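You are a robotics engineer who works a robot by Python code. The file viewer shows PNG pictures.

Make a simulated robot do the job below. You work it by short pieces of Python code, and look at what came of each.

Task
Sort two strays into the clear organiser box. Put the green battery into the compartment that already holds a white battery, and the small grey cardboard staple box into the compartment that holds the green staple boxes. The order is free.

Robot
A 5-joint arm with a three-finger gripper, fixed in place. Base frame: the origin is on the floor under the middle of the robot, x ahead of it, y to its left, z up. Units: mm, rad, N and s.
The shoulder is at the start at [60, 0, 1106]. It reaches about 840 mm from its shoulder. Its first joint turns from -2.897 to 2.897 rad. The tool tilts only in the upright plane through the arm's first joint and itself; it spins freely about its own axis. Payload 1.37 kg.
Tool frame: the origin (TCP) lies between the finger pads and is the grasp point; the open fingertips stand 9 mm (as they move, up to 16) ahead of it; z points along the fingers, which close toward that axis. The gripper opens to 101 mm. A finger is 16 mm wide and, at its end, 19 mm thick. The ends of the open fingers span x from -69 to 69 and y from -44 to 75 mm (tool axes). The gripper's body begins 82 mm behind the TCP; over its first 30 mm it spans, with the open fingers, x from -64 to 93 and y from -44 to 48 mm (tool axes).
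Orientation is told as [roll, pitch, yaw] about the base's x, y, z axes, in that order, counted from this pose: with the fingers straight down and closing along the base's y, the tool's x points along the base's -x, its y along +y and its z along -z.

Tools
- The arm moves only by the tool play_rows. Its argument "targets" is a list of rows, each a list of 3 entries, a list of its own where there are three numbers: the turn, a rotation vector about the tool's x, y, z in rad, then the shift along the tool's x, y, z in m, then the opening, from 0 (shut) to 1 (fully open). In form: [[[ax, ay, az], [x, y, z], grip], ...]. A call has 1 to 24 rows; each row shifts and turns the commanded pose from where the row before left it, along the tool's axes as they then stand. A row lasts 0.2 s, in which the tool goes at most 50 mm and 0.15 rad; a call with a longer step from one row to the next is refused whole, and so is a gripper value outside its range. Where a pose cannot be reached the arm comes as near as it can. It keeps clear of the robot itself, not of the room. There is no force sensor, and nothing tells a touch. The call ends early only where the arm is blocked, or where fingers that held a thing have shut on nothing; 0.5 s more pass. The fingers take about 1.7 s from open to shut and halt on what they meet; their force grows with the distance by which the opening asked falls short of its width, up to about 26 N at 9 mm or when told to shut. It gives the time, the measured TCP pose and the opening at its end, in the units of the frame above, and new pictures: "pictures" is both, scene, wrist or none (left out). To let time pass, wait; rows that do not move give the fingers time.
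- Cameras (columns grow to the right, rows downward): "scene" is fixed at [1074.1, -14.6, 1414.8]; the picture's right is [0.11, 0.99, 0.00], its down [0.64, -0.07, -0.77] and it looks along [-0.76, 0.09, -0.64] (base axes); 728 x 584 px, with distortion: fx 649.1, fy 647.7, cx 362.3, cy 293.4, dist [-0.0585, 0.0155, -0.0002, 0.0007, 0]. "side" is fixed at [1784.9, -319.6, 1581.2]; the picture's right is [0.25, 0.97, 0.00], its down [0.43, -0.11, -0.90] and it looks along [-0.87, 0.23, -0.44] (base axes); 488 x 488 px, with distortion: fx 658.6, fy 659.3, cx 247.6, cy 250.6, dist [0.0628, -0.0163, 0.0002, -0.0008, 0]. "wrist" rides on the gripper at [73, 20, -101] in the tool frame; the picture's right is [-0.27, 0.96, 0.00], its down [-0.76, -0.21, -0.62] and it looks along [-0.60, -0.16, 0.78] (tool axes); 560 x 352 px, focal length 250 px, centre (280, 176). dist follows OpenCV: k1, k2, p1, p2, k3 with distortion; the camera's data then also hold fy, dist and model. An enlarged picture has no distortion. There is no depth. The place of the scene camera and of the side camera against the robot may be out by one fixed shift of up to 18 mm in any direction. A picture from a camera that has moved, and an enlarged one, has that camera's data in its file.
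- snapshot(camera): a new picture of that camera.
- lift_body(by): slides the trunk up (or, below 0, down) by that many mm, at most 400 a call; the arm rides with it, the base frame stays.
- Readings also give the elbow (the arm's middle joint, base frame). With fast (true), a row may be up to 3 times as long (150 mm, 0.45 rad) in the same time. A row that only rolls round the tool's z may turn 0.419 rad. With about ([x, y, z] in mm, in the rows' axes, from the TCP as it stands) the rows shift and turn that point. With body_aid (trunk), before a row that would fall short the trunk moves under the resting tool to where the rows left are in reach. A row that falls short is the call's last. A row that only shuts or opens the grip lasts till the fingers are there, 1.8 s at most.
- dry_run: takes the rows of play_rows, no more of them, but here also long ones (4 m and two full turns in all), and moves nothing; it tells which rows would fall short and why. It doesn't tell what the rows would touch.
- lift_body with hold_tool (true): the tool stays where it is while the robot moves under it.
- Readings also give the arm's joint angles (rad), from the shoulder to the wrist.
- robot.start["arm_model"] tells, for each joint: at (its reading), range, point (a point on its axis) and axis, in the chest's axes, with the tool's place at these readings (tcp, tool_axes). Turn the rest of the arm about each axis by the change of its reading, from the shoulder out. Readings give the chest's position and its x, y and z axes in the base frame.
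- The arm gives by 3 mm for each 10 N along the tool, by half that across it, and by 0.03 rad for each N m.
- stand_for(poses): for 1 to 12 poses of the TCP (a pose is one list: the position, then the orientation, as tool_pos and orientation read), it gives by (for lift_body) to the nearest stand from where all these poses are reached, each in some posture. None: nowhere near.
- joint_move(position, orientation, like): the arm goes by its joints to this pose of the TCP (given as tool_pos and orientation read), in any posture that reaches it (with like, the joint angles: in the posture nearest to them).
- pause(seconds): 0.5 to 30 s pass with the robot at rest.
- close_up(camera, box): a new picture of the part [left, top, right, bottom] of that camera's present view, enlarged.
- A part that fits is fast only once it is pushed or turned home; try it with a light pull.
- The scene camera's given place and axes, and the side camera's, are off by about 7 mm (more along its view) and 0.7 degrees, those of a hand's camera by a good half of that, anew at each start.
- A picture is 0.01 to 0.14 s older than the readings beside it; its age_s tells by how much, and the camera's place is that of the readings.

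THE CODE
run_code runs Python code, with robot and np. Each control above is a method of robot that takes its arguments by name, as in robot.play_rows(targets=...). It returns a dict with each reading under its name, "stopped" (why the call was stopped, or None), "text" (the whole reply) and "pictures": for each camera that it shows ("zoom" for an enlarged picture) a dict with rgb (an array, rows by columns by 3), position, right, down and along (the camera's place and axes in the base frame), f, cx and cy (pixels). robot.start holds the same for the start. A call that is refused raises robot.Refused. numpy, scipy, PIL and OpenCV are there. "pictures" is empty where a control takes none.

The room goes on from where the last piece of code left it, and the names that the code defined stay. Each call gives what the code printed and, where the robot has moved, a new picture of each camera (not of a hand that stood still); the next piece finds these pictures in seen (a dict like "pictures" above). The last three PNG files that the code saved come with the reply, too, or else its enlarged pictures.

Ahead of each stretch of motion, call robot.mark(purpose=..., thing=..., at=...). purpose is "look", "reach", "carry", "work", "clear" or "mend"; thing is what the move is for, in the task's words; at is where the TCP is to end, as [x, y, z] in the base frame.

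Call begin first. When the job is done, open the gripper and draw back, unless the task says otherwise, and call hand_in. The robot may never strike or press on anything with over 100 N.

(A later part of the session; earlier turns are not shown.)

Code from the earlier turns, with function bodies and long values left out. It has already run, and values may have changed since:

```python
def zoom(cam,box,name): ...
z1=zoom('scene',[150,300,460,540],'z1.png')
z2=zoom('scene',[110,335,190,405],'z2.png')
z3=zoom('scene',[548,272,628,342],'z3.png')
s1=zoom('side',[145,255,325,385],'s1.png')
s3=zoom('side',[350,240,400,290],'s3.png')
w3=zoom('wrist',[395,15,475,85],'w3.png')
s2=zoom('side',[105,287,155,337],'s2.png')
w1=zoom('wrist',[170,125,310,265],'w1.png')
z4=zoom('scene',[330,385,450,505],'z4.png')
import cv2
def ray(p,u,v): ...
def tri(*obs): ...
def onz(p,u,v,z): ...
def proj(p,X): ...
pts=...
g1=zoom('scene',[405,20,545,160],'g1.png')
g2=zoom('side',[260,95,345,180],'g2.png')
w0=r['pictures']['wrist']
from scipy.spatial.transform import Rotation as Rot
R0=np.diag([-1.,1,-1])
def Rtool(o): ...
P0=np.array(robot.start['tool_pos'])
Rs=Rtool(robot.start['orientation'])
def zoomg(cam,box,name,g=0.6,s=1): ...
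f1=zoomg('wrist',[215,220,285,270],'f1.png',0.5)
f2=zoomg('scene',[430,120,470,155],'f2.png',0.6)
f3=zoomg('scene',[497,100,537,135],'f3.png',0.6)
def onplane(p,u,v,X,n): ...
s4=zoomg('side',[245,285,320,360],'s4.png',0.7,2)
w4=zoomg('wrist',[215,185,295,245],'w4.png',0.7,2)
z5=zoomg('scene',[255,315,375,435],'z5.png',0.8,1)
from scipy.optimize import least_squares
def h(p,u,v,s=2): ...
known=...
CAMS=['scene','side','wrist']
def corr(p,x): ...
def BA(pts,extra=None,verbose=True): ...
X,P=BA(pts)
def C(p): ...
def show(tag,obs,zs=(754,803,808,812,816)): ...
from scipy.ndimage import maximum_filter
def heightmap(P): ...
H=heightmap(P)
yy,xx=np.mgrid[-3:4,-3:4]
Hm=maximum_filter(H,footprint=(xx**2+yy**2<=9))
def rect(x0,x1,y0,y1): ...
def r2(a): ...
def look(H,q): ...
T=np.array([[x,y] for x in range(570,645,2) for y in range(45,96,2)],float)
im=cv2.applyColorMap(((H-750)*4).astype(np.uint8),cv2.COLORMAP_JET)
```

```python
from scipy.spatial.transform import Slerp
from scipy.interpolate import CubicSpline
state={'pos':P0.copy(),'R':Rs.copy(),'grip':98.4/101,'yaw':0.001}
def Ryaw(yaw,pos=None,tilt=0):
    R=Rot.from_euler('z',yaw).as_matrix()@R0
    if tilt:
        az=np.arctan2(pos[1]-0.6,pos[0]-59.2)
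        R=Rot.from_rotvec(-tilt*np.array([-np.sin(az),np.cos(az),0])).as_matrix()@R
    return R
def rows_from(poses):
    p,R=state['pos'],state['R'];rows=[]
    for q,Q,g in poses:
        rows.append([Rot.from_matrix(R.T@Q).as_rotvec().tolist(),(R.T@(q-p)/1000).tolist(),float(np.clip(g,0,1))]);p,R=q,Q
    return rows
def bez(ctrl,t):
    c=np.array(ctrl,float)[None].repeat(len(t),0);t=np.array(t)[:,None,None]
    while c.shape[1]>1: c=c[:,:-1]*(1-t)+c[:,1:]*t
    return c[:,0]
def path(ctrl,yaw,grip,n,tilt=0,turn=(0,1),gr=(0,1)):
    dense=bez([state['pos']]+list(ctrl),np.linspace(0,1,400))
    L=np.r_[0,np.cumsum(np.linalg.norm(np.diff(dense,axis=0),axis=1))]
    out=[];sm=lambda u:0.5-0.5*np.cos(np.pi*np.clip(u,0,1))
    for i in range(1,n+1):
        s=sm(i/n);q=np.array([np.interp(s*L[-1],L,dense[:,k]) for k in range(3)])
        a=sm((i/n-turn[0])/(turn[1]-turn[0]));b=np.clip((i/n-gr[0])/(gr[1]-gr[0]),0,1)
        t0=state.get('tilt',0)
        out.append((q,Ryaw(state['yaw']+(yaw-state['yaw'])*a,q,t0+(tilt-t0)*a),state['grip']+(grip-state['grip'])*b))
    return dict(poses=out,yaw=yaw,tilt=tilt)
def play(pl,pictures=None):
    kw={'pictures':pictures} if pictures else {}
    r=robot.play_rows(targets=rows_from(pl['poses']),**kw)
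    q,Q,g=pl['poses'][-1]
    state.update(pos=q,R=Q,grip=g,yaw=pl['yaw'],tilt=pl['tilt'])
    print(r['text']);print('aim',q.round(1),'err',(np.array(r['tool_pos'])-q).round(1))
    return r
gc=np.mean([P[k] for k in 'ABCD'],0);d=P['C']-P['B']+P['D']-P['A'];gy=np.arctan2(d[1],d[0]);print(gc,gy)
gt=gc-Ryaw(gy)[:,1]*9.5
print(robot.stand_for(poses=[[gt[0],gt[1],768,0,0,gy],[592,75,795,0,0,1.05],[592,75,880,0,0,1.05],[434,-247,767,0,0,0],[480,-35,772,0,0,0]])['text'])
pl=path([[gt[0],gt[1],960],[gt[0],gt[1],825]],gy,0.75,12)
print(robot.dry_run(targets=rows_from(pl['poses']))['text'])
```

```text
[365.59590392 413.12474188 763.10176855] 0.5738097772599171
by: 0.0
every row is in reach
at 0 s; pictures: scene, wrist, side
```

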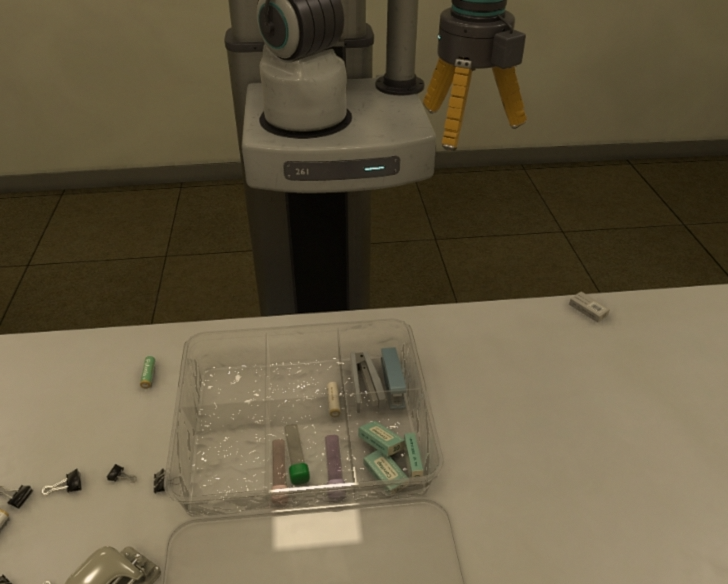

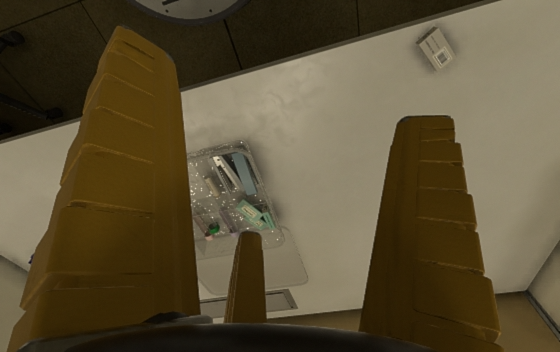

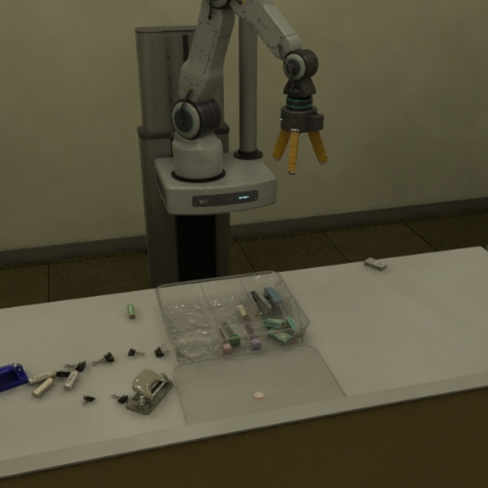

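```python
robot.mark(purpose='reach',thing='small grey cardboard staple box',at=[float(gt[0]),float(gt[1]),769.])
pl=path([[gt[0],gt[1],960],[gt[0],gt[1],815]],gy,0.72,13)
rA=play(pl)
wA=zoomg('wrist',[200,40,400,180],'wA.png',0.7,2);wA['cam']='wrist'
zA=zoomg('scene',[535,220,665,330],'zA.png',0.8);zA['cam']='scene'
sA=zoomg('side',[340,205,415,280],'sA.png',0.7,2);sA['cam']='side'
```

```text
t: 3.7
tool_pos: [371.0, 405.0, 815.3]
orientation: [-0.001, -0.002, 0.574]
grip_width: 71.6
joint angles: [-0.913, 1.087, 0.0, 1.368, 0.0, 0.684, 0.342]
elbow: [251.8, 247.7, 1231.2]
joints allow a turn about the tool's z of: [2.618, -3.316]
trunk travel left (down, up): [-505.0, 85.0]
chest position: [-1.0, 0.7, 1105.5]
chest axes: [[1.0, 0.0, 0.0002], [0.0, 1.0, -0.0019], [-0.0002, 0.0019, 1.0]]
aim [370.8 405.1 815. ] err [ 0.2 -0.1  0.3]
at 4 s; pictures: scene, wrist, side, wA.png, zA.png, sA.png
```

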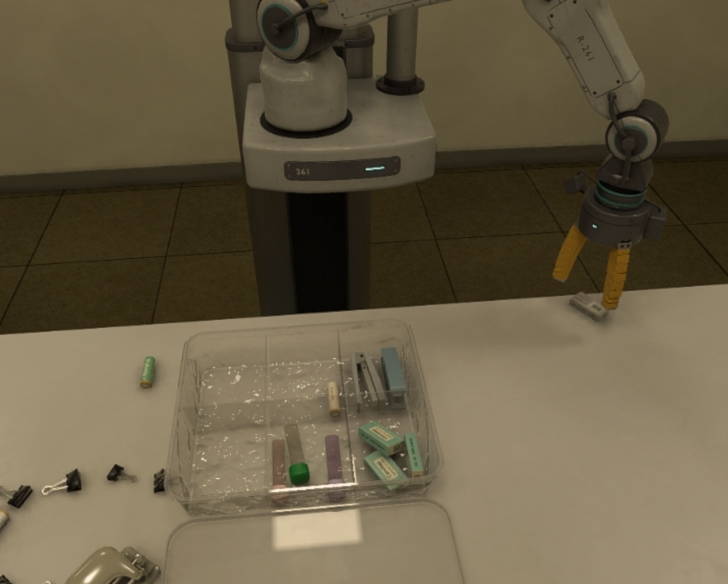

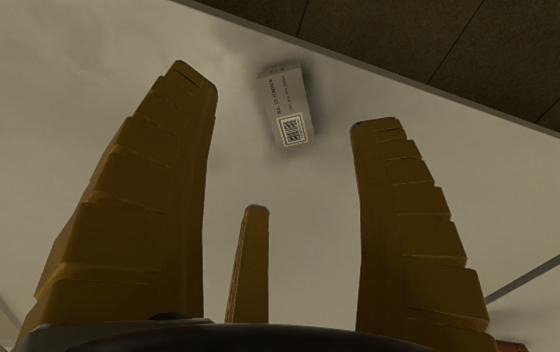

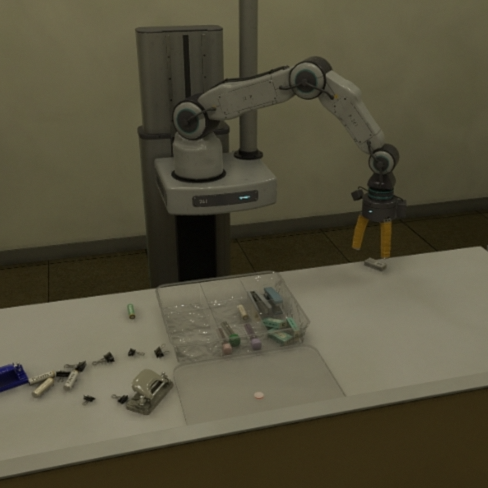

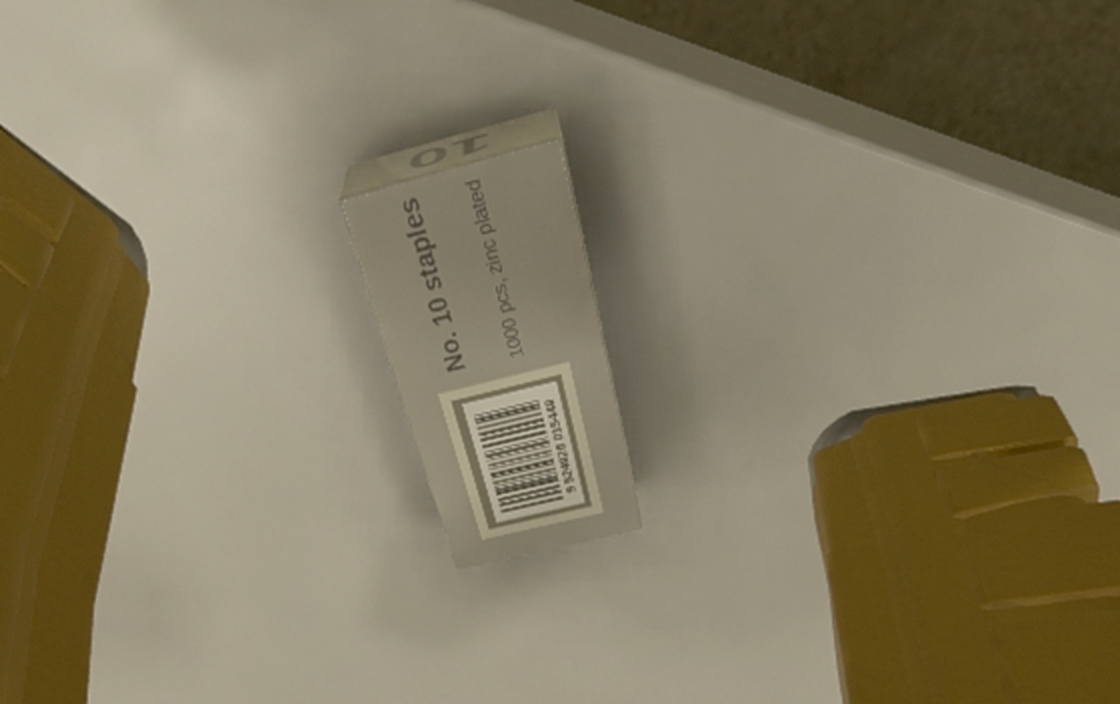

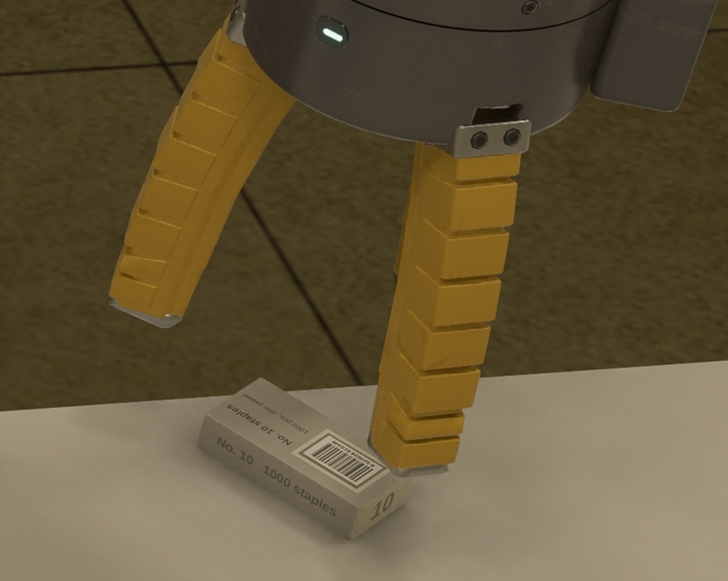

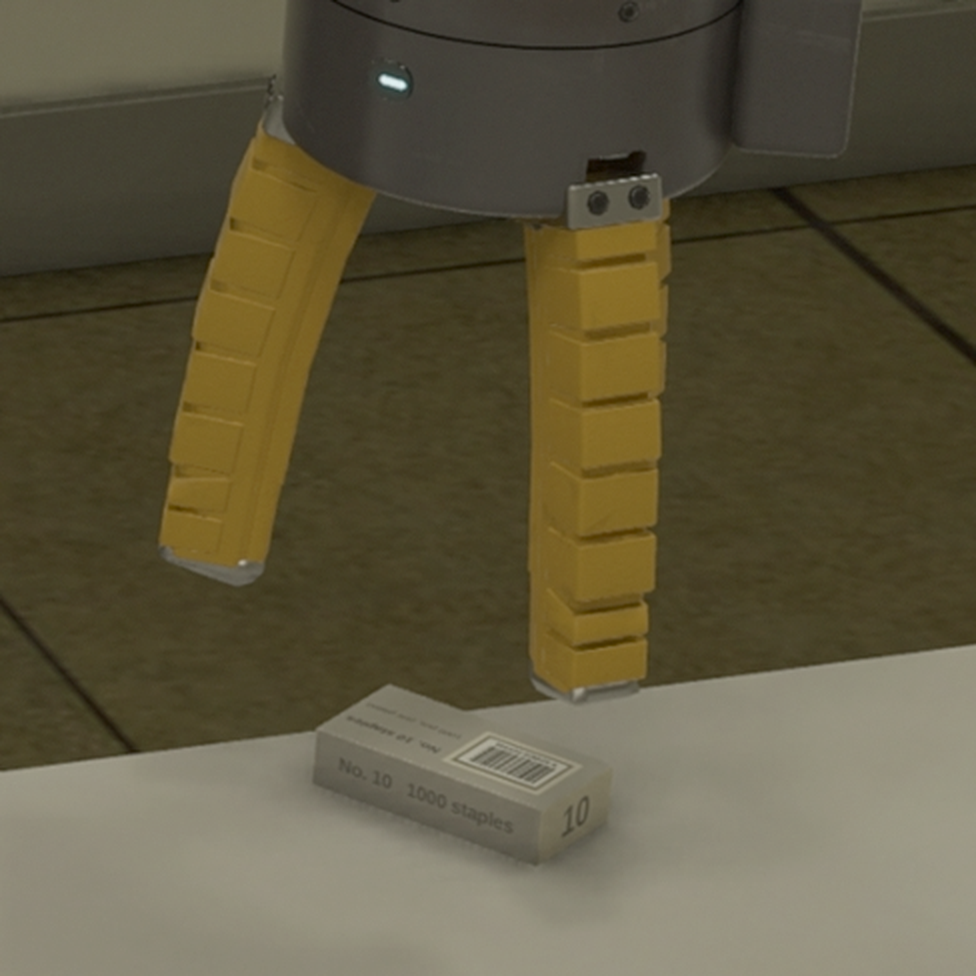

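```python
for k,uv in {'A':(564,139),'B':(341,202),'C':(457,568),'D':(641,528),'Bb':(348,167)}.items():
    print(k,(proj(C(wA),P[k])*2+.5).round(),uv,onz(C(wA),*h(wA,*uv)[1:],P[k][2]))
    pts[k].append(h(wA,*uv))
PA=np.array(rA['tool_pos']);RA=Rtool(rA['orientation'])
hand={'led':[(P0,Rs,(g1,216,73)),(P0,Rs,(g2,121,140)),(PA,RA,(zA,333,35)),(PA,RA,h(sA,393,80))],
'sc1':[(P0,Rs,(g1,298,181)),(P0,Rs,(g2,190,204)),(PA,RA,(zA,479,140)),(PA,RA,h(sA,598,202))],
'sc2':[(P0,Rs,(g1,328,185)),(P0,Rs,(g2,210,205)),(PA,RA,(zA,512,137)),(PA,RA,h(sA,640,196))],
'bs':[(P0,Rs,(g1,324,48)),(P0,Rs,(g2,200,115)),(PA,RA,(zA,529,7)),(PA,RA,h(sA,629,11))]}
def BA2(pts,hand,show=()):
    names=list(pts);hn=list(hand)
    def h0(k):
        a=hand[k];return a[0][1].T@(tri(*[(C(o[2][0]),)+o[2][1:] for o in a[:2]])[0]-a[0][0])
    x0=np.concatenate([X[:23]]+[tri(*[(C(p),u,v) for p,u,v in pts[k]])[0] for k in names]+[h0(k) for k in hn])
    al=names+hn
    def res(x):
        r=[]
        for i in (0,6): r+=list(x[i:i+3]/[4,4,6])+list(x[i+3:i+6]/0.007)
        r+=list(x[12:15]/[2,2,3])+list(x[15:18]/0.004)+list(x[18:21]/8)
        P={k:x[23+3*j:26+3*j] for j,k in enumerate(al)}
        cache={}
        def e(p,u,v,Y,s):
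            if id(p) not in cache: cache[id(p)]=corr(p,x)
            q=cache[id(p)];dist=np.linalg.norm(Y-q['position'])
            return list((proj(q,Y)-[u,v])/q['f']*dist/s)
        for k in names:
            for p,u,v in pts[k]: r+=e(p,u,v,P[k],0.8 if p['cam']=='wrist' else 0.5)
        for k in hn:
            for p_,R_,(p,u,v) in hand[k]: r+=e(p,u,v,p_+R_@P[k],0.8)
        for a,ob in known:
            a=np.radians(a);Y=P0+Rs@np.array([x[21]*np.cos(a),x[21]*np.sin(a),9])
            for p,u,v in ob: r+=e(p,u,v,Y,1.5)
        r.append((x[21]-59)/3)
        t=np.array([0.5,-0.866,0]);r+=[(P['sc1']+P['sc2'])@t/2/0.5,P['bs']@t/1.0]
        for k in ['Bb','Cb','Db']: r.append((P[k][2]-x[22])/0.4)
        r.append((P['bat+'][2]-7.1-x[22])/0.4)
        r.append((P['A'][2]-P['C'][2])/0.3);r.append((P['B'][2]-P['D'][2])/0.3)
        return np.array(r)
    s=least_squares(res,x0,x_scale='jac')
    x=s.x;sd=np.sqrt(np.diag(np.linalg.inv(s.jac.T@s.jac)))
    P={k:x[23+3*j:26+3*j] for j,k in enumerate(al)}
    print('cost',s.cost,len(s.fun)-len(x));print(x[:23].round(3),'table sd',sd[22].round(1))
    for j,k in enumerate(al):
        if k in show or k in hn: print(k,P[k].round(1),sd[23+3*j:26+3*j].round(1))
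    return x,P
X,P=BA2(pts,hand,show=['A','B','C','D','Bb','bat+','crossR','3a','1d'])
gc=np.mean([P[k] for k in 'ABCD'],0);d=P['C']-P['B']+P['D']-P['A'];print(gc,np.arctan2(d[1],d[0]),RA.T@(gc-PA))
# finger at -30 deg, seen side-on
n=RA@np.array([0.5,0.866,0]);rad=RA@np.array([0.866,-0.5,0])
for nm,o in [('tip',h(sA,243,585)),('inner',h(sA,265,567)),('outer',h(sA,160,553)),('inner2',h(sA,291,455)),('outer base',h(sA,258,128)),('ztip',(zA,167,328))]:
    q=onplane(C(o[0]),o[1],o[2],PA,n)-PA;print(nm,round(q@rad,1),round(q@RA[:,2],1))
```

```text
A [579. 137.] (564, 139) [337.  408.2 763.5]
B [361. 193.] (341, 202) [352.  385.5 762.8]
C [472. 562.] (457, 568) [397.  414.3 763.4]
D [660. 518.] (641, 528) [383.  437.2 762.7]
Bb [367. 166.] (348, 167) [351.5 385.3 750.7]
cost 31.527833638005564 108
[  0.707   1.739   1.713  -0.003  -0.003  -0.006  -1.089  -1.062   3.922  -0.003   0.007   0.003   1.751   1.653   2.248  -0.004  -0.002  -0.005
  -6.561   0.415  -6.579  64.561 752.662] table sd 1.0
A [337.2 408.6 765.6] [1.1 0.8 0.9]
B [351.3 386.3 765.1] [1.1 0.7 0.9]
C [396.1 414.8 765.5] [1.2 0.8 0.9]
D [381.7 437.6 765. ] [1.1 0.8 0.9]
Bb [351.5 386.4 752.8] [1.1 0.7 1. ]
bat+ [ 459.8 -238.5  759.6] [2.6 1.2 1.1]
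1d [613.9  66.8 788.4] [2.4 0.9 1.7]
3a [592.1  89.4 782.8] [1.9 0.8 1.2]
crossR [542.   23.5 804.6] [2.4 0.9 1.7]
led [  -0.4  -43.9 -113.3] [1.3 1.  0.9]
sc1 [-36.8 -26.1 -93.9] [1.3 0.9 0.9]
sc2 [-41.4 -18.8 -94.2] [1.3 0.9 1. ]
bs [ -37.1  -22.4 -131.4] [1.3 0.9 1. ]
[366.57779113 411.8231762  765.29933183] 0.5720758609652371 [ 0.1085352   8.18089999 49.99239519]
tip 42.9 14.3
inner 38.9 9.8
outer 60.0 8.8
inner2 35.6 -15.5
outer base 47.4 -85.7
ztip 42.1 15.7
at 4 s; pictures: none, as the robot has not moved
```

```python
gt=gc-Ryaw(gy)[:,1]*9.3
robot.mark(purpose='reach',thing='small grey cardboard staple box',at=[float(gt[0]),float(gt[1]),770.])
pl=path([[gt[0],gt[1],790],[gt[0],gt[1],769.8]],gy,0.72,5)
q,Q,_=pl['poses'][-1]
pl['poses']+=[(q,Q,0.34)]
rB=play(pl)
wB=zoomg('wrist',[200,80,400,220],'wB.png',0.7,2);wB['cam']='wrist'
zB=zoomg('scene',[540,250,640,335],'zB.png',0.8);zB['cam']='scene'
sB=zoomg('side',[340,210,415,285],'sB.png',0.7,2);sB['cam']='side'
```

```text
t: 6.1
tool_pos: [375.4, 403.5, 771.8]
orientation: [-0.001, 0.0, 0.574]
grip_width: 36.5
joint angles: [-0.908, 1.19, 0.0, 1.323, 0.0, 0.627, 0.335]
elbow: [261.4, 256.4, 1199.3]
joints allow a turn about the tool's z of: [2.618, -3.316]
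trunk travel left (down, up): [-505.0, 85.0]
chest position: [-1.0, 0.7, 1105.5]
chest axes: [[1.0, 0.0, 0.0002], [0.0, 1.0, -0.0019], [-0.0002, 0.0019, 1.0]]
aim [371.6 404.  769.8] err [ 3.8 -0.5  2. ]
at 6 s; pictures: scene, wrist, side, wB.png, zB.png, sB.png
```

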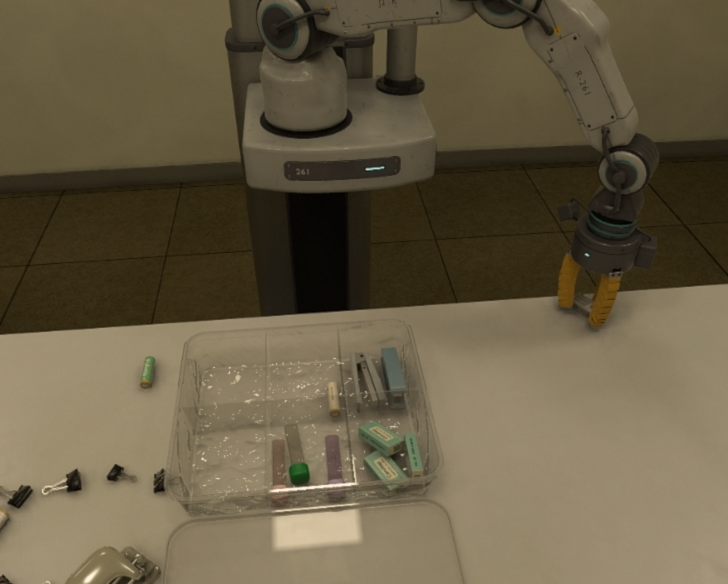

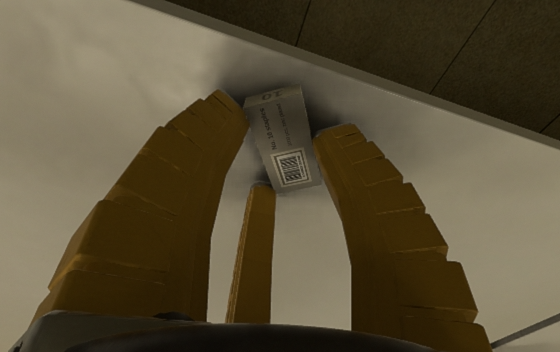

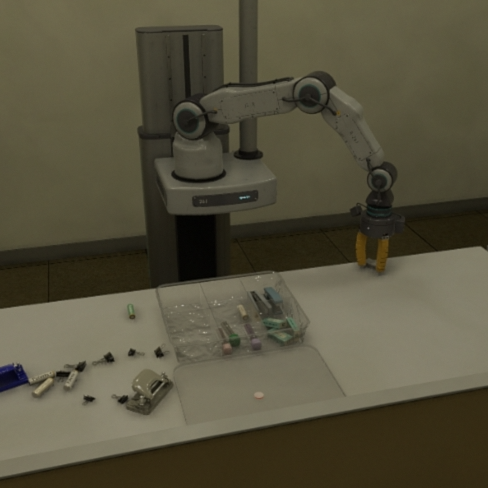

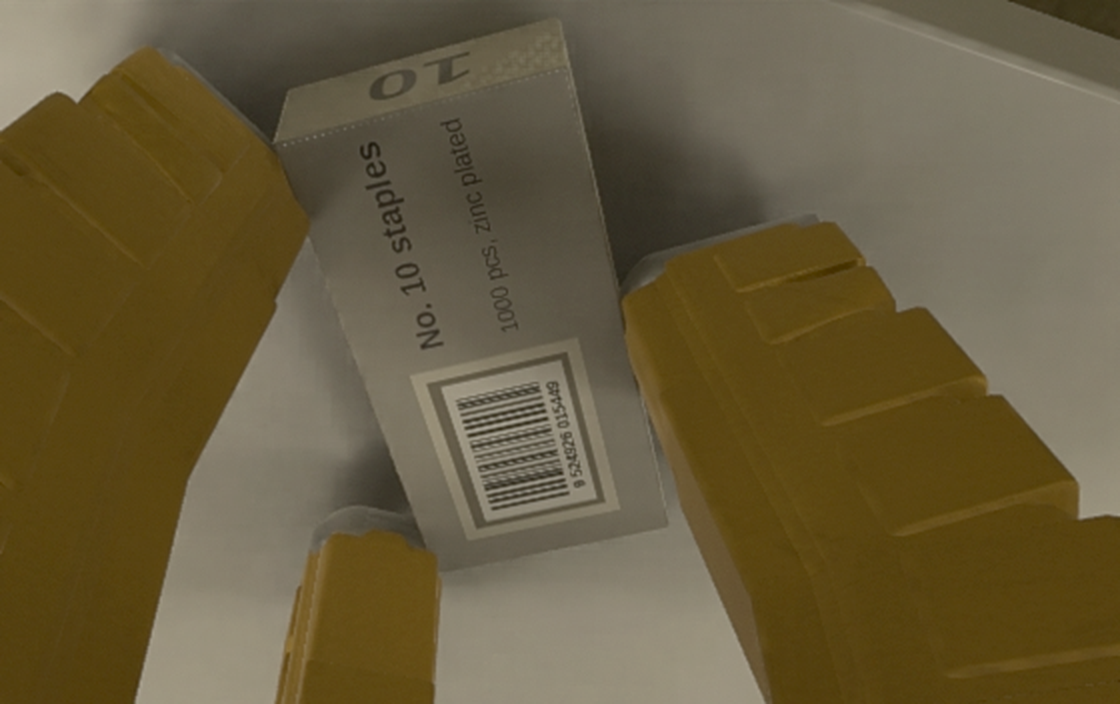

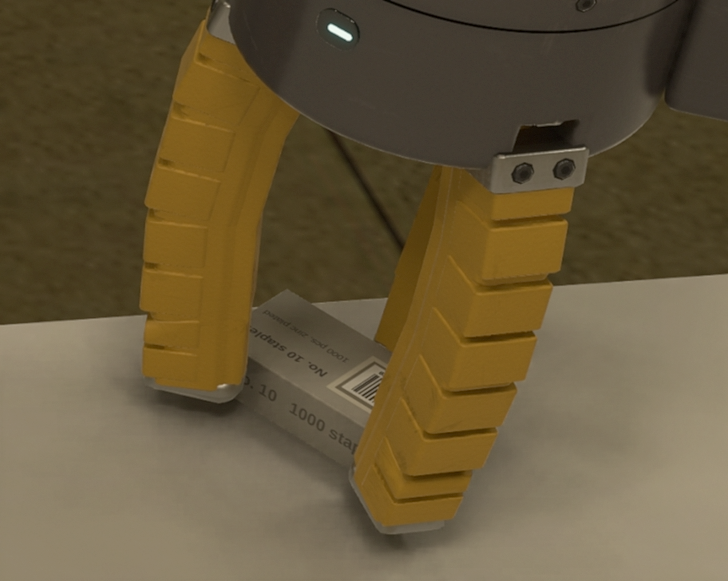

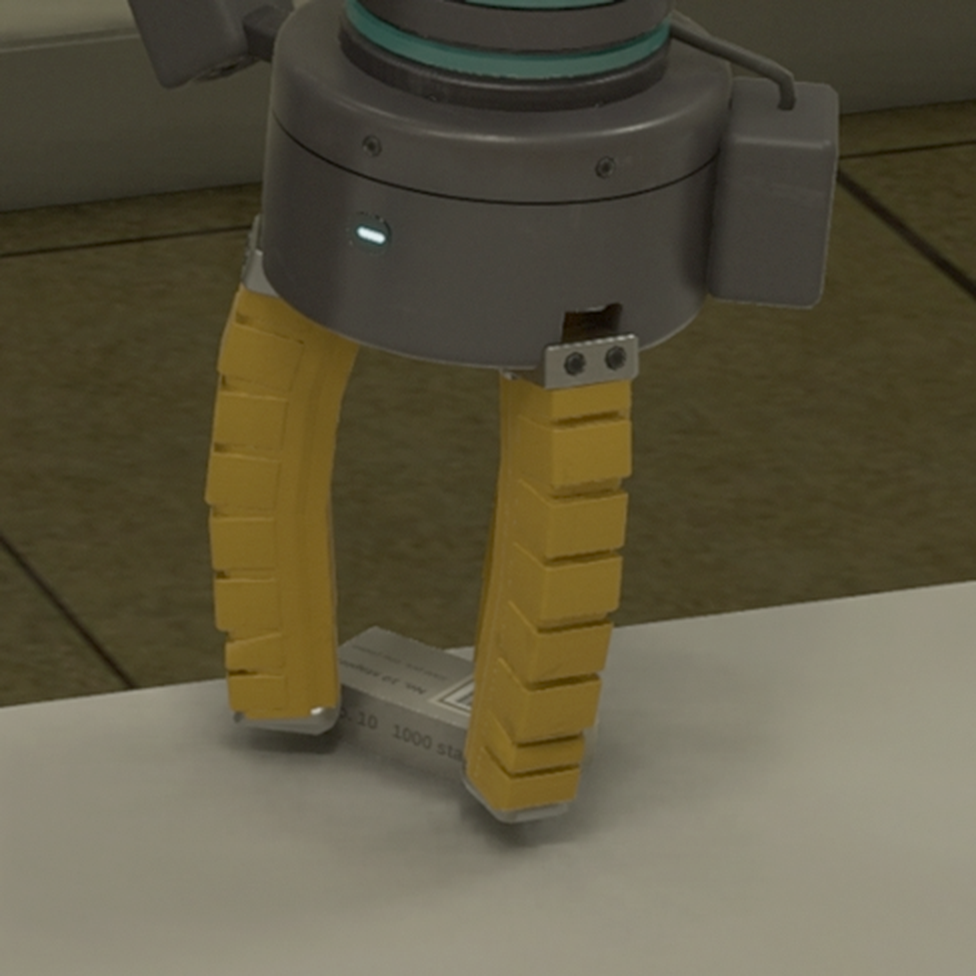

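```python
PB=np.array(rB['tool_pos']);RB=Rtool(rB['orientation'])
am=robot.start['arm_model']
def fk(r):
    q=np.array(r['joint angles'])-am['at'];p=np.array(am['tcp']);R=np.array(am['tool_axes']).T
    for i in range(6,-1,-1):
        Q=Rot.from_rotvec(np.array(am['axis'][i])*q[i]).as_matrix();c=np.array(am['point'][i]);p=c+Q@(p-c);R=Q@R
    A=np.array(r['chest axes']).T
    return np.array(r['chest position'])+A@p
print(fk(rA).round(1),PA,fk(rB).round(1),PB)
for k,a,b in [('led',(zB,339,32),h(sB,370,235)),('sc1',(zB,523,174),h(sB,574,363)),('sc2',(zB,564,169),h(sB,616,357))]:
    Y=PB+RB@P[k]
    print(k,[((np.array(o[1:])-proj(C(o[0]),Y))/o[0]['f']*np.linalg.norm(Y-o[0]['position'])).round(1) for o in (a,b)])
for k,uv in {'A':(572,67),'B':(274,146),'C':(443,574),'D':(667,525)}.items():
    y=onz(C(wB),*h(wB,*uv)[1:],765.3);print(k,y,P[k].round(1),(RB.T@(y-PB)).round(1))
print('A scene',onz(C(zB),287,290,765.5),'A side',onz(C(sB),*h(sB,376,627)[1:],765.5))
n=RB@np.array([0.5,0.866,0]);rad=RB@np.array([0.866,-0.5,0])
for nm,o in [('tip',h(sB,318,734)),('inner',h(sB,339,712)),('outer',h(sB,231,715)),('outer2',h(sB,215,628)),('outer3',h(sB,205,498)),('outer base',h(sB,240,290))]:
    q=onplane(C(o[0]),o[1],o[2],PB,n)-PB;print(nm,round(q@rad,1),round(q@RB[:,2],1))
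```

```text
[371.2 402.7 815. ] [371.  405.  815.3] [373.4 401.3 770.9] [375.4 403.5 771.8]
led [array([-1.3, -0.6]), array([-1.3, -0.3])]
sc1 [array([-1.5,  2.1]), array([-1.2,  2.2])]
sc2 [array([-1.7,  1.9]), array([-1.1,  2.2])]
A [338.6 403.9 765.3] [337.2 408.6 765.6] [30.7 20.3  6.5]
B [353.2 381.5 765.3] [351.3 386.3 765.1] [30.6 -6.4  6.5]
C [397.4 410.7 765.3] [396.1 414.8 765.5] [-22.4  -5.9   6.5]
D [383.  431.8 765.3] [381.7 437.6 765. ] [-21.7  19.6   6.5]
A scene [339.2 404.6 765.5] A side [339.  404.8 765.5]
tip 24.7 15.2
inner 21.0 9.7
outer 42.4 12.8
outer2 47.1 -6.6
outer3 51.2 -35.5
outer base 47.7 -82.0
at 6 s; pictures: none, as the robot has not moved
```

```python
robot.mark(purpose='carry',thing='small grey cardboard staple box',at=[594.,78.,802.])
q,Q=state['pos'],state['R'];state['grip']=0.29
pl=path([[q[0],q[1],900],[594,78,940],[594,78,845]],np.radians(60),0.29,18,turn=(0.2,0.9))
pl['poses']=[(q,Q,0.29)]+pl['poses']
print(np.array([p[0] for p in pl['poses']]).round())
rC=play(pl)
wC=zoomg('wrist',[140,0,440,230],'wC.png',0.7,2);wC['cam']='wrist'
zC=zoomg('scene',[310,300,510,510],'zC.png',0.8,2);zC['cam']='scene'
sC=zoomg('side',[225,235,345,355],'sC.png',0.7,2);sC['cam']='side'
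```

```text
[[372. 404. 770.]
 [372. 404. 773.]
 [373. 403. 784.]
 [376. 398. 800.]
 [383. 387. 819.]
 [396. 369. 838.]
 [412. 345. 855.]
 [431. 317. 869.]
 [452. 286. 881.]
 [475. 253. 890.]
 [497. 219. 895.]
 [520. 187. 897.]
 [541. 156. 896.]
 [559. 129. 892.]
 [575. 106. 884.]
 [586.  89. 872.]
 [592.  81. 859.]
 [594.  78. 849.]
 [594.  78. 845.]]
t: 10.7
tool_pos: [594.2, 76.6, 845.7]
orientation: [0.0, 0.001, 1.046]
grip_width: 32.5
joint angles: [-0.141, 1.105, 0.0, 1.176, 0.0, 0.86, -0.908]
elbow: [372.0, 45.1, 1227.0]
joints allow a turn about the tool's z of: [3.84, -2.094]
trunk travel left (down, up): [-505.0, 85.0]
chest position: [0.5, 1.1, 1106.1]
chest axes: [[1.0, 0.0, -0.0004], [0.0, 1.0, -0.0009], [0.0004, 0.0009, 1.0]]
aim [594.  78. 845.] err [ 0.2 -1.4  0.7]
at 11 s; pictures: scene, wrist, side, wC.png, zC.png, sC.png
```

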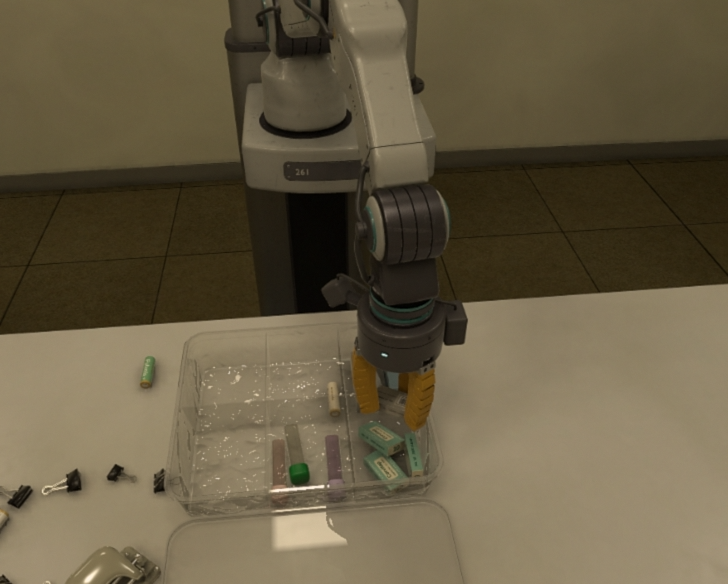

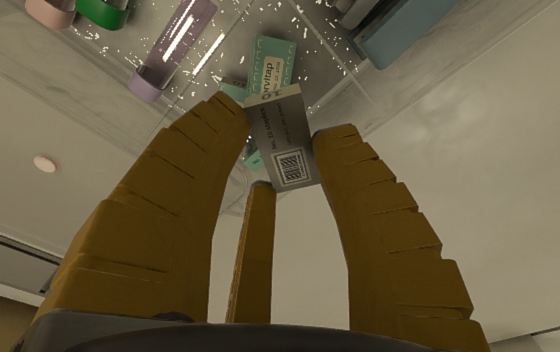

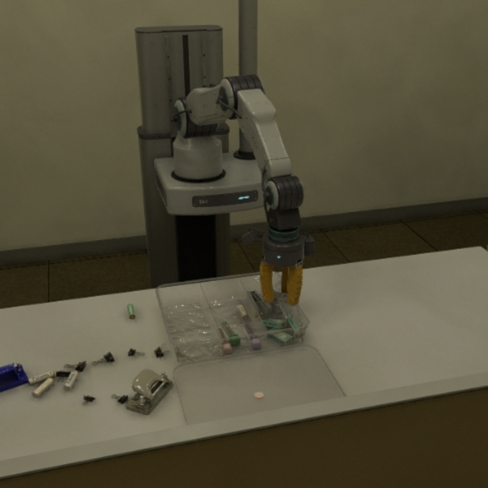

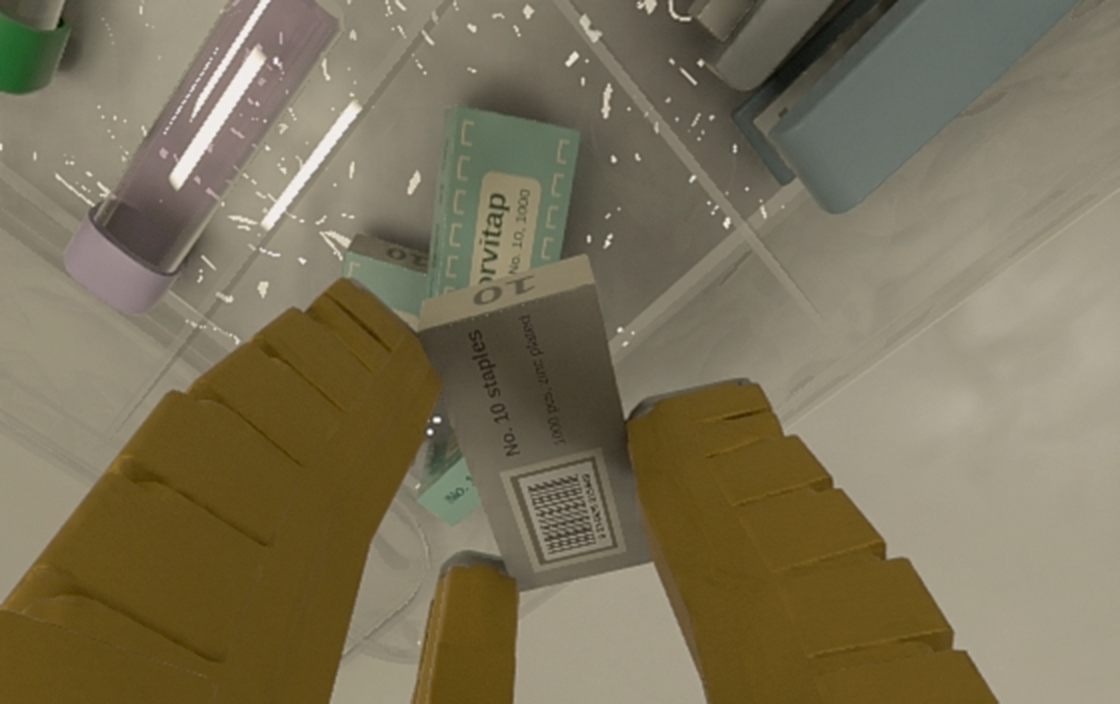

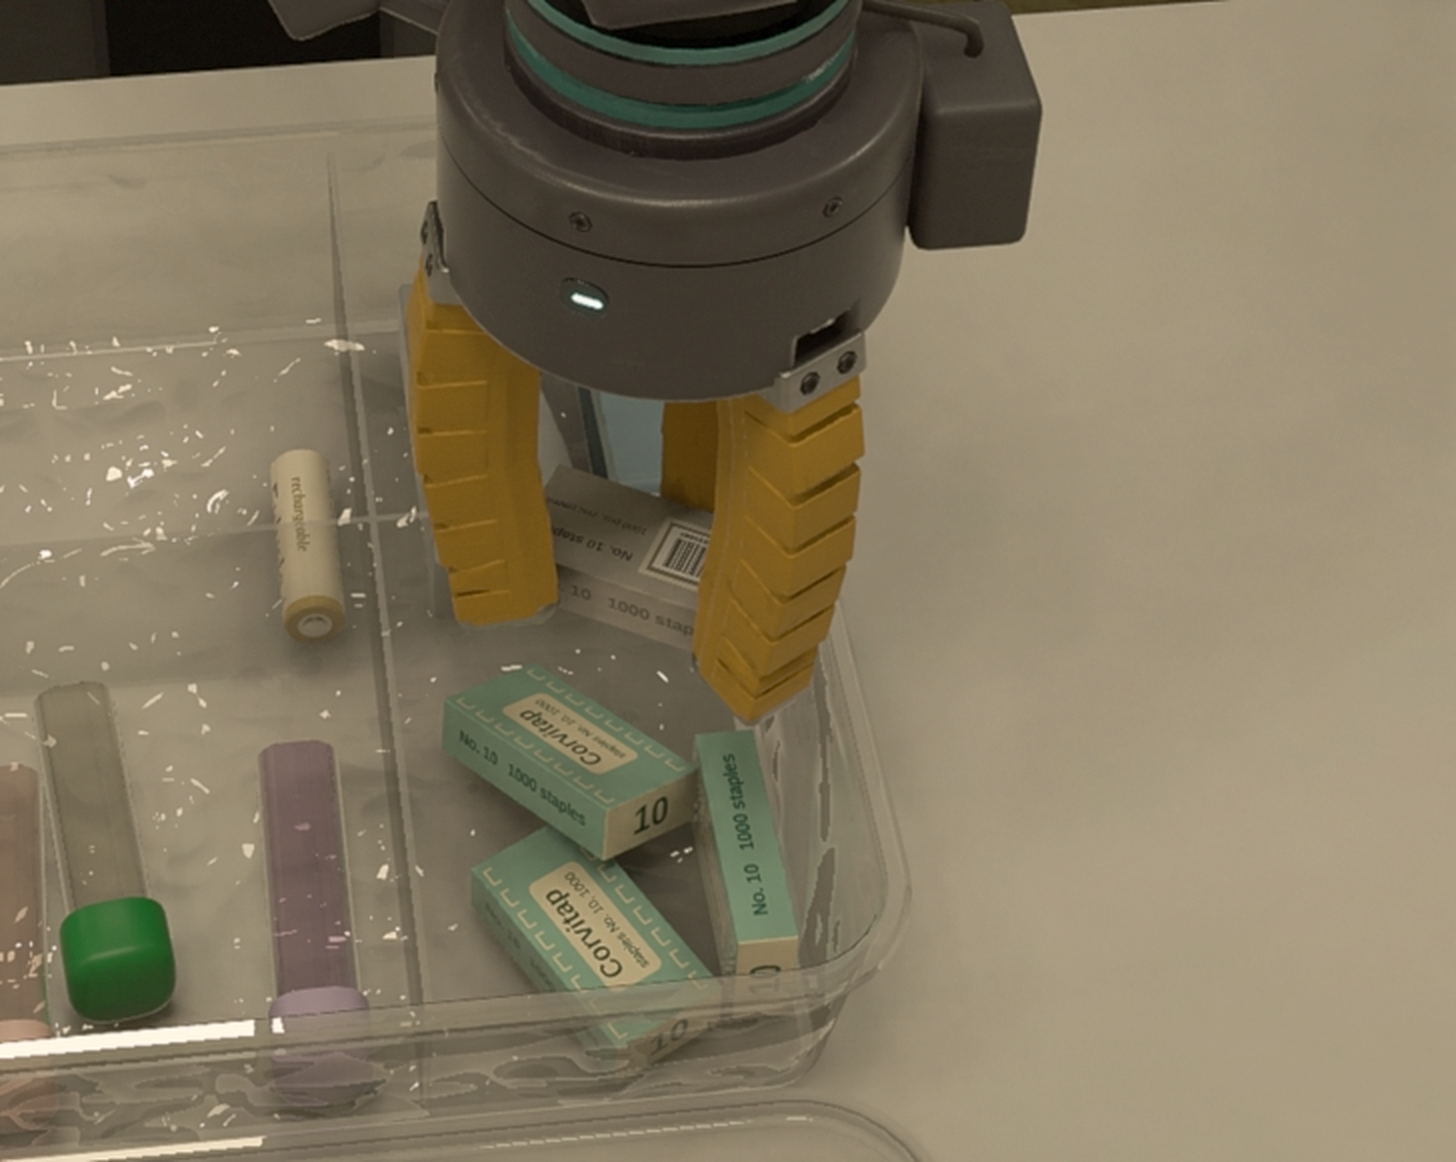

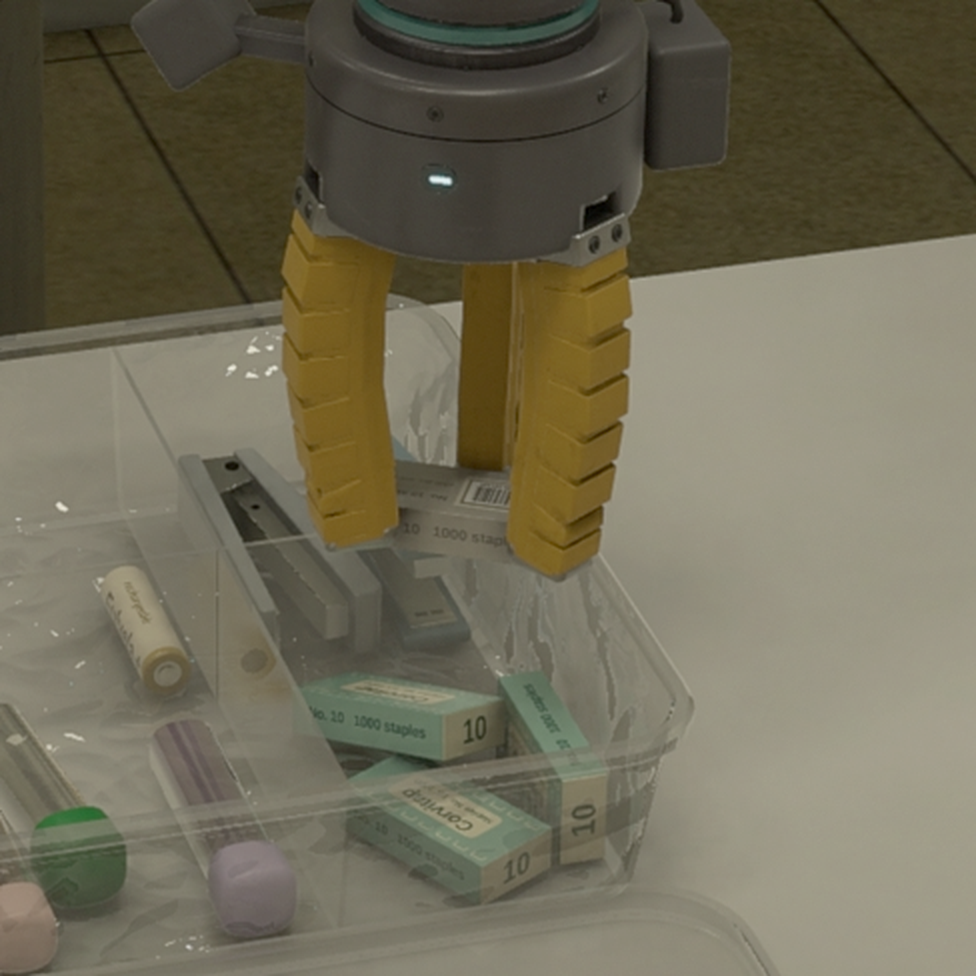

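```python
PC=np.array(rC['tool_pos']);RC=Rtool(rC['orientation'])
for k,uv in {'1a':(446,108),'1b':(579,131),'2a':(345,252),'3c':(453,526),'3d':(417,498)}.items():
    print(k,(proj(C(wC),P[k])*2+.5).round(),uv,onz(C(wC),*h(wC,*uv)[1:],P[k][2]),P[k].round(1))
    pts[k].append(h(wC,*uv))
pts['divend']=[(z4,506,18),h(s4,596,155),h(wC,818,315)]
for k,a,b in [('led',(587,301),(440,180)),('sc1',(810,383),(595,244)),('sc2',(846,362),(617,233)),('bs',(832,207),(603,97))]:
    hand[k]+=[(PC,RC,h(zC,*a)),(PC,RC,h(sC,*b))]
X,P=BA2(pts,hand,show=['bat+','wbat+','crossR','crossL','div1','div2','divend','3a','3b','1a','1b','1c','1d'])
print('held A',RC.T@(tri((C(zC),)+h(zC,558,464)[1:],(C(wC),)+h(wC,596,284)[1:])[0]-PC))
ob={(26.5,13.3,-6.25):(596,284),(26.5,-13.3,-6.25):(417,331),(-26.5,-13.3,-6.25):(520,590),(-26.5,13.3,-6.25):(655,562),(26.5,13.3,6.25):(585,254),(26.5,-13.3,6.25):(424,299)}
def f(y):
    R=Rot.from_rotvec(y[3:]).as_matrix();r=[]
    for c,uv in ob.items(): r+=list(proj(C(wC),PC+RC@(y[:3]+R@c))-h(wC,*uv)[1:])
    r+=list(proj(C(zC),PC+RC@(y[:3]+R@[26.5,13.3,-6.25]))-h(zC,558,464)[1:])
    return r
s=least_squares(f,[4,7,12,0,0,0]);print(s.x.round(2),s.fun.round(1));held=s.x
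print('outer -y finger',[onplane(C(zC),*h(zC,*uv)[1:],PC,np.array([1,0,0])).round(1) for uv in [(455,615),(425,510),(410,400)]])
```

```text
1a [465. 103.] (446, 108) [573.7  35.3 774.7] [570.4  37.4 774.7]
1b [587. 128.] (579, 131) [558.6  58.1 767.9] [557.1  58.8 767.9]
2a [352. 253.] (345, 252) [612.7  38.2 769.5] [611.9  39.4 769.5]
3c [456. 527.] (453, 526) [645.9 101.2 783.1] [645.5 102.1 783.1]
3d [421. 500.] (417, 498) [645.7  88.6 782.9] [645.3  89.8 782.9]
cost 71.3944132062083 137
[  0.966   2.251   1.956  -0.005  -0.001  -0.007  -1.836  -1.869   2.411  -0.005   0.009   0.002   3.011   3.349   1.375  -0.003  -0.004  -0.005
  -5.288  -1.803  -4.345  64.9   751.999] table sd 0.9
bat+ [ 461.4 -239.2  758.9] [1.5 0.8 1. ]
wbat+ [537.4  10.4 761.8] [1.7 0.6 1.6]
div1 [423.  -73.2 802.5] [2.1 0.7 1.6]
div2 [423.4  24.5 803. ] [2.2 0.7 1.7]
1a [572.9  36.8 775. ] [0.9 0.6 1. ]
1b [558.7  58.7 767.7] [0.9 0.6 1. ]
1c [601.5  88.2 780.8] [1.  0.6 1. ]
1d [615.6  66.5 788.4] [1.6 0.7 1.6]
3a [593.8  89.1 782.7] [1.  0.6 1. ]
3b [593.8 101.6 782.6] [1.  0.6 1. ]
crossR [543.5  23.1 804.3] [1.8 0.6 1.6]
crossL [541.8 -72.9 804.4] [1.7 0.6 1.5]
divend [544.2 114.5 804.5] [1.  0.6 1.1]
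led [  -1.2  -44.3 -113.7] [0.7 0.7 0.8]
sc1 [-38.2 -27.1 -94. ] [0.7 0.6 0.8]
sc2 [-42.6 -19.7 -94.2] [0.7 0.6 0.8]
bs [ -37.9  -22.8 -131.9] [0.7 0.6 0.8]
held A [27.54228226 19.64060651  5.62754509]
[ 0.66  6.49 11.37  0.02 -0.01 -0.01] [-1.6 -1.1 -0.4  0.1 -1.5  0.4  1.  -0.9  0.8 -0.1  0.2  0.5  2.4 -0.7]
outer -y finger [array([594.2,  36.5, 830.3]), array([594.2,  30.4, 863.7]), array([594.2,  27.5, 896.3])]
at 11 s; pictures: none, as the robot has not moved
```

```python
robot.mark(purpose='carry',thing='small grey cardboard staple box',at=[593.5,76.3,800.5])
pl=path([[593.5,76.3,825],[593.5,76.3,800.5]],np.radians(60),0.29,6)
rD=play(pl)
wD=zoomg('wrist',[100,0,480,240],'wD.png',0.7,2);wD['cam']='wrist'
zD=zoomg('scene',[320,380,460,500],'zD.png',0.8,1);zD['cam']='scene'
sD=zoomg('side',[240,275,325,360],'sD.png',0.7,2);sD['cam']='side'
```

```text
t: 12.2
tool_pos: [593.7, 75.0, 801.3]
orientation: [0.0, 0.001, 1.046]
grip_width: 32.5
joint angles: [-0.138, 1.197, 0.0, 1.154, 0.0, 0.791, -0.909]
elbow: [384.0, 45.3, 1194.8]
joints allow a turn about the tool's z of: [3.84, -2.094]
trunk travel left (down, up): [-505.0, 85.0]
chest position: [0.4, 1.1, 1106.1]
chest axes: [[1.0, 0.0, -0.0003], [0.0, 1.0, -0.0009], [0.0003, 0.0009, 1.0]]
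aim [593.5  76.3 800.5] err [ 0.2 -1.3  0.8]
at 12 s; pictures: scene, wrist, side, wD.png, zD.png, sD.png
```

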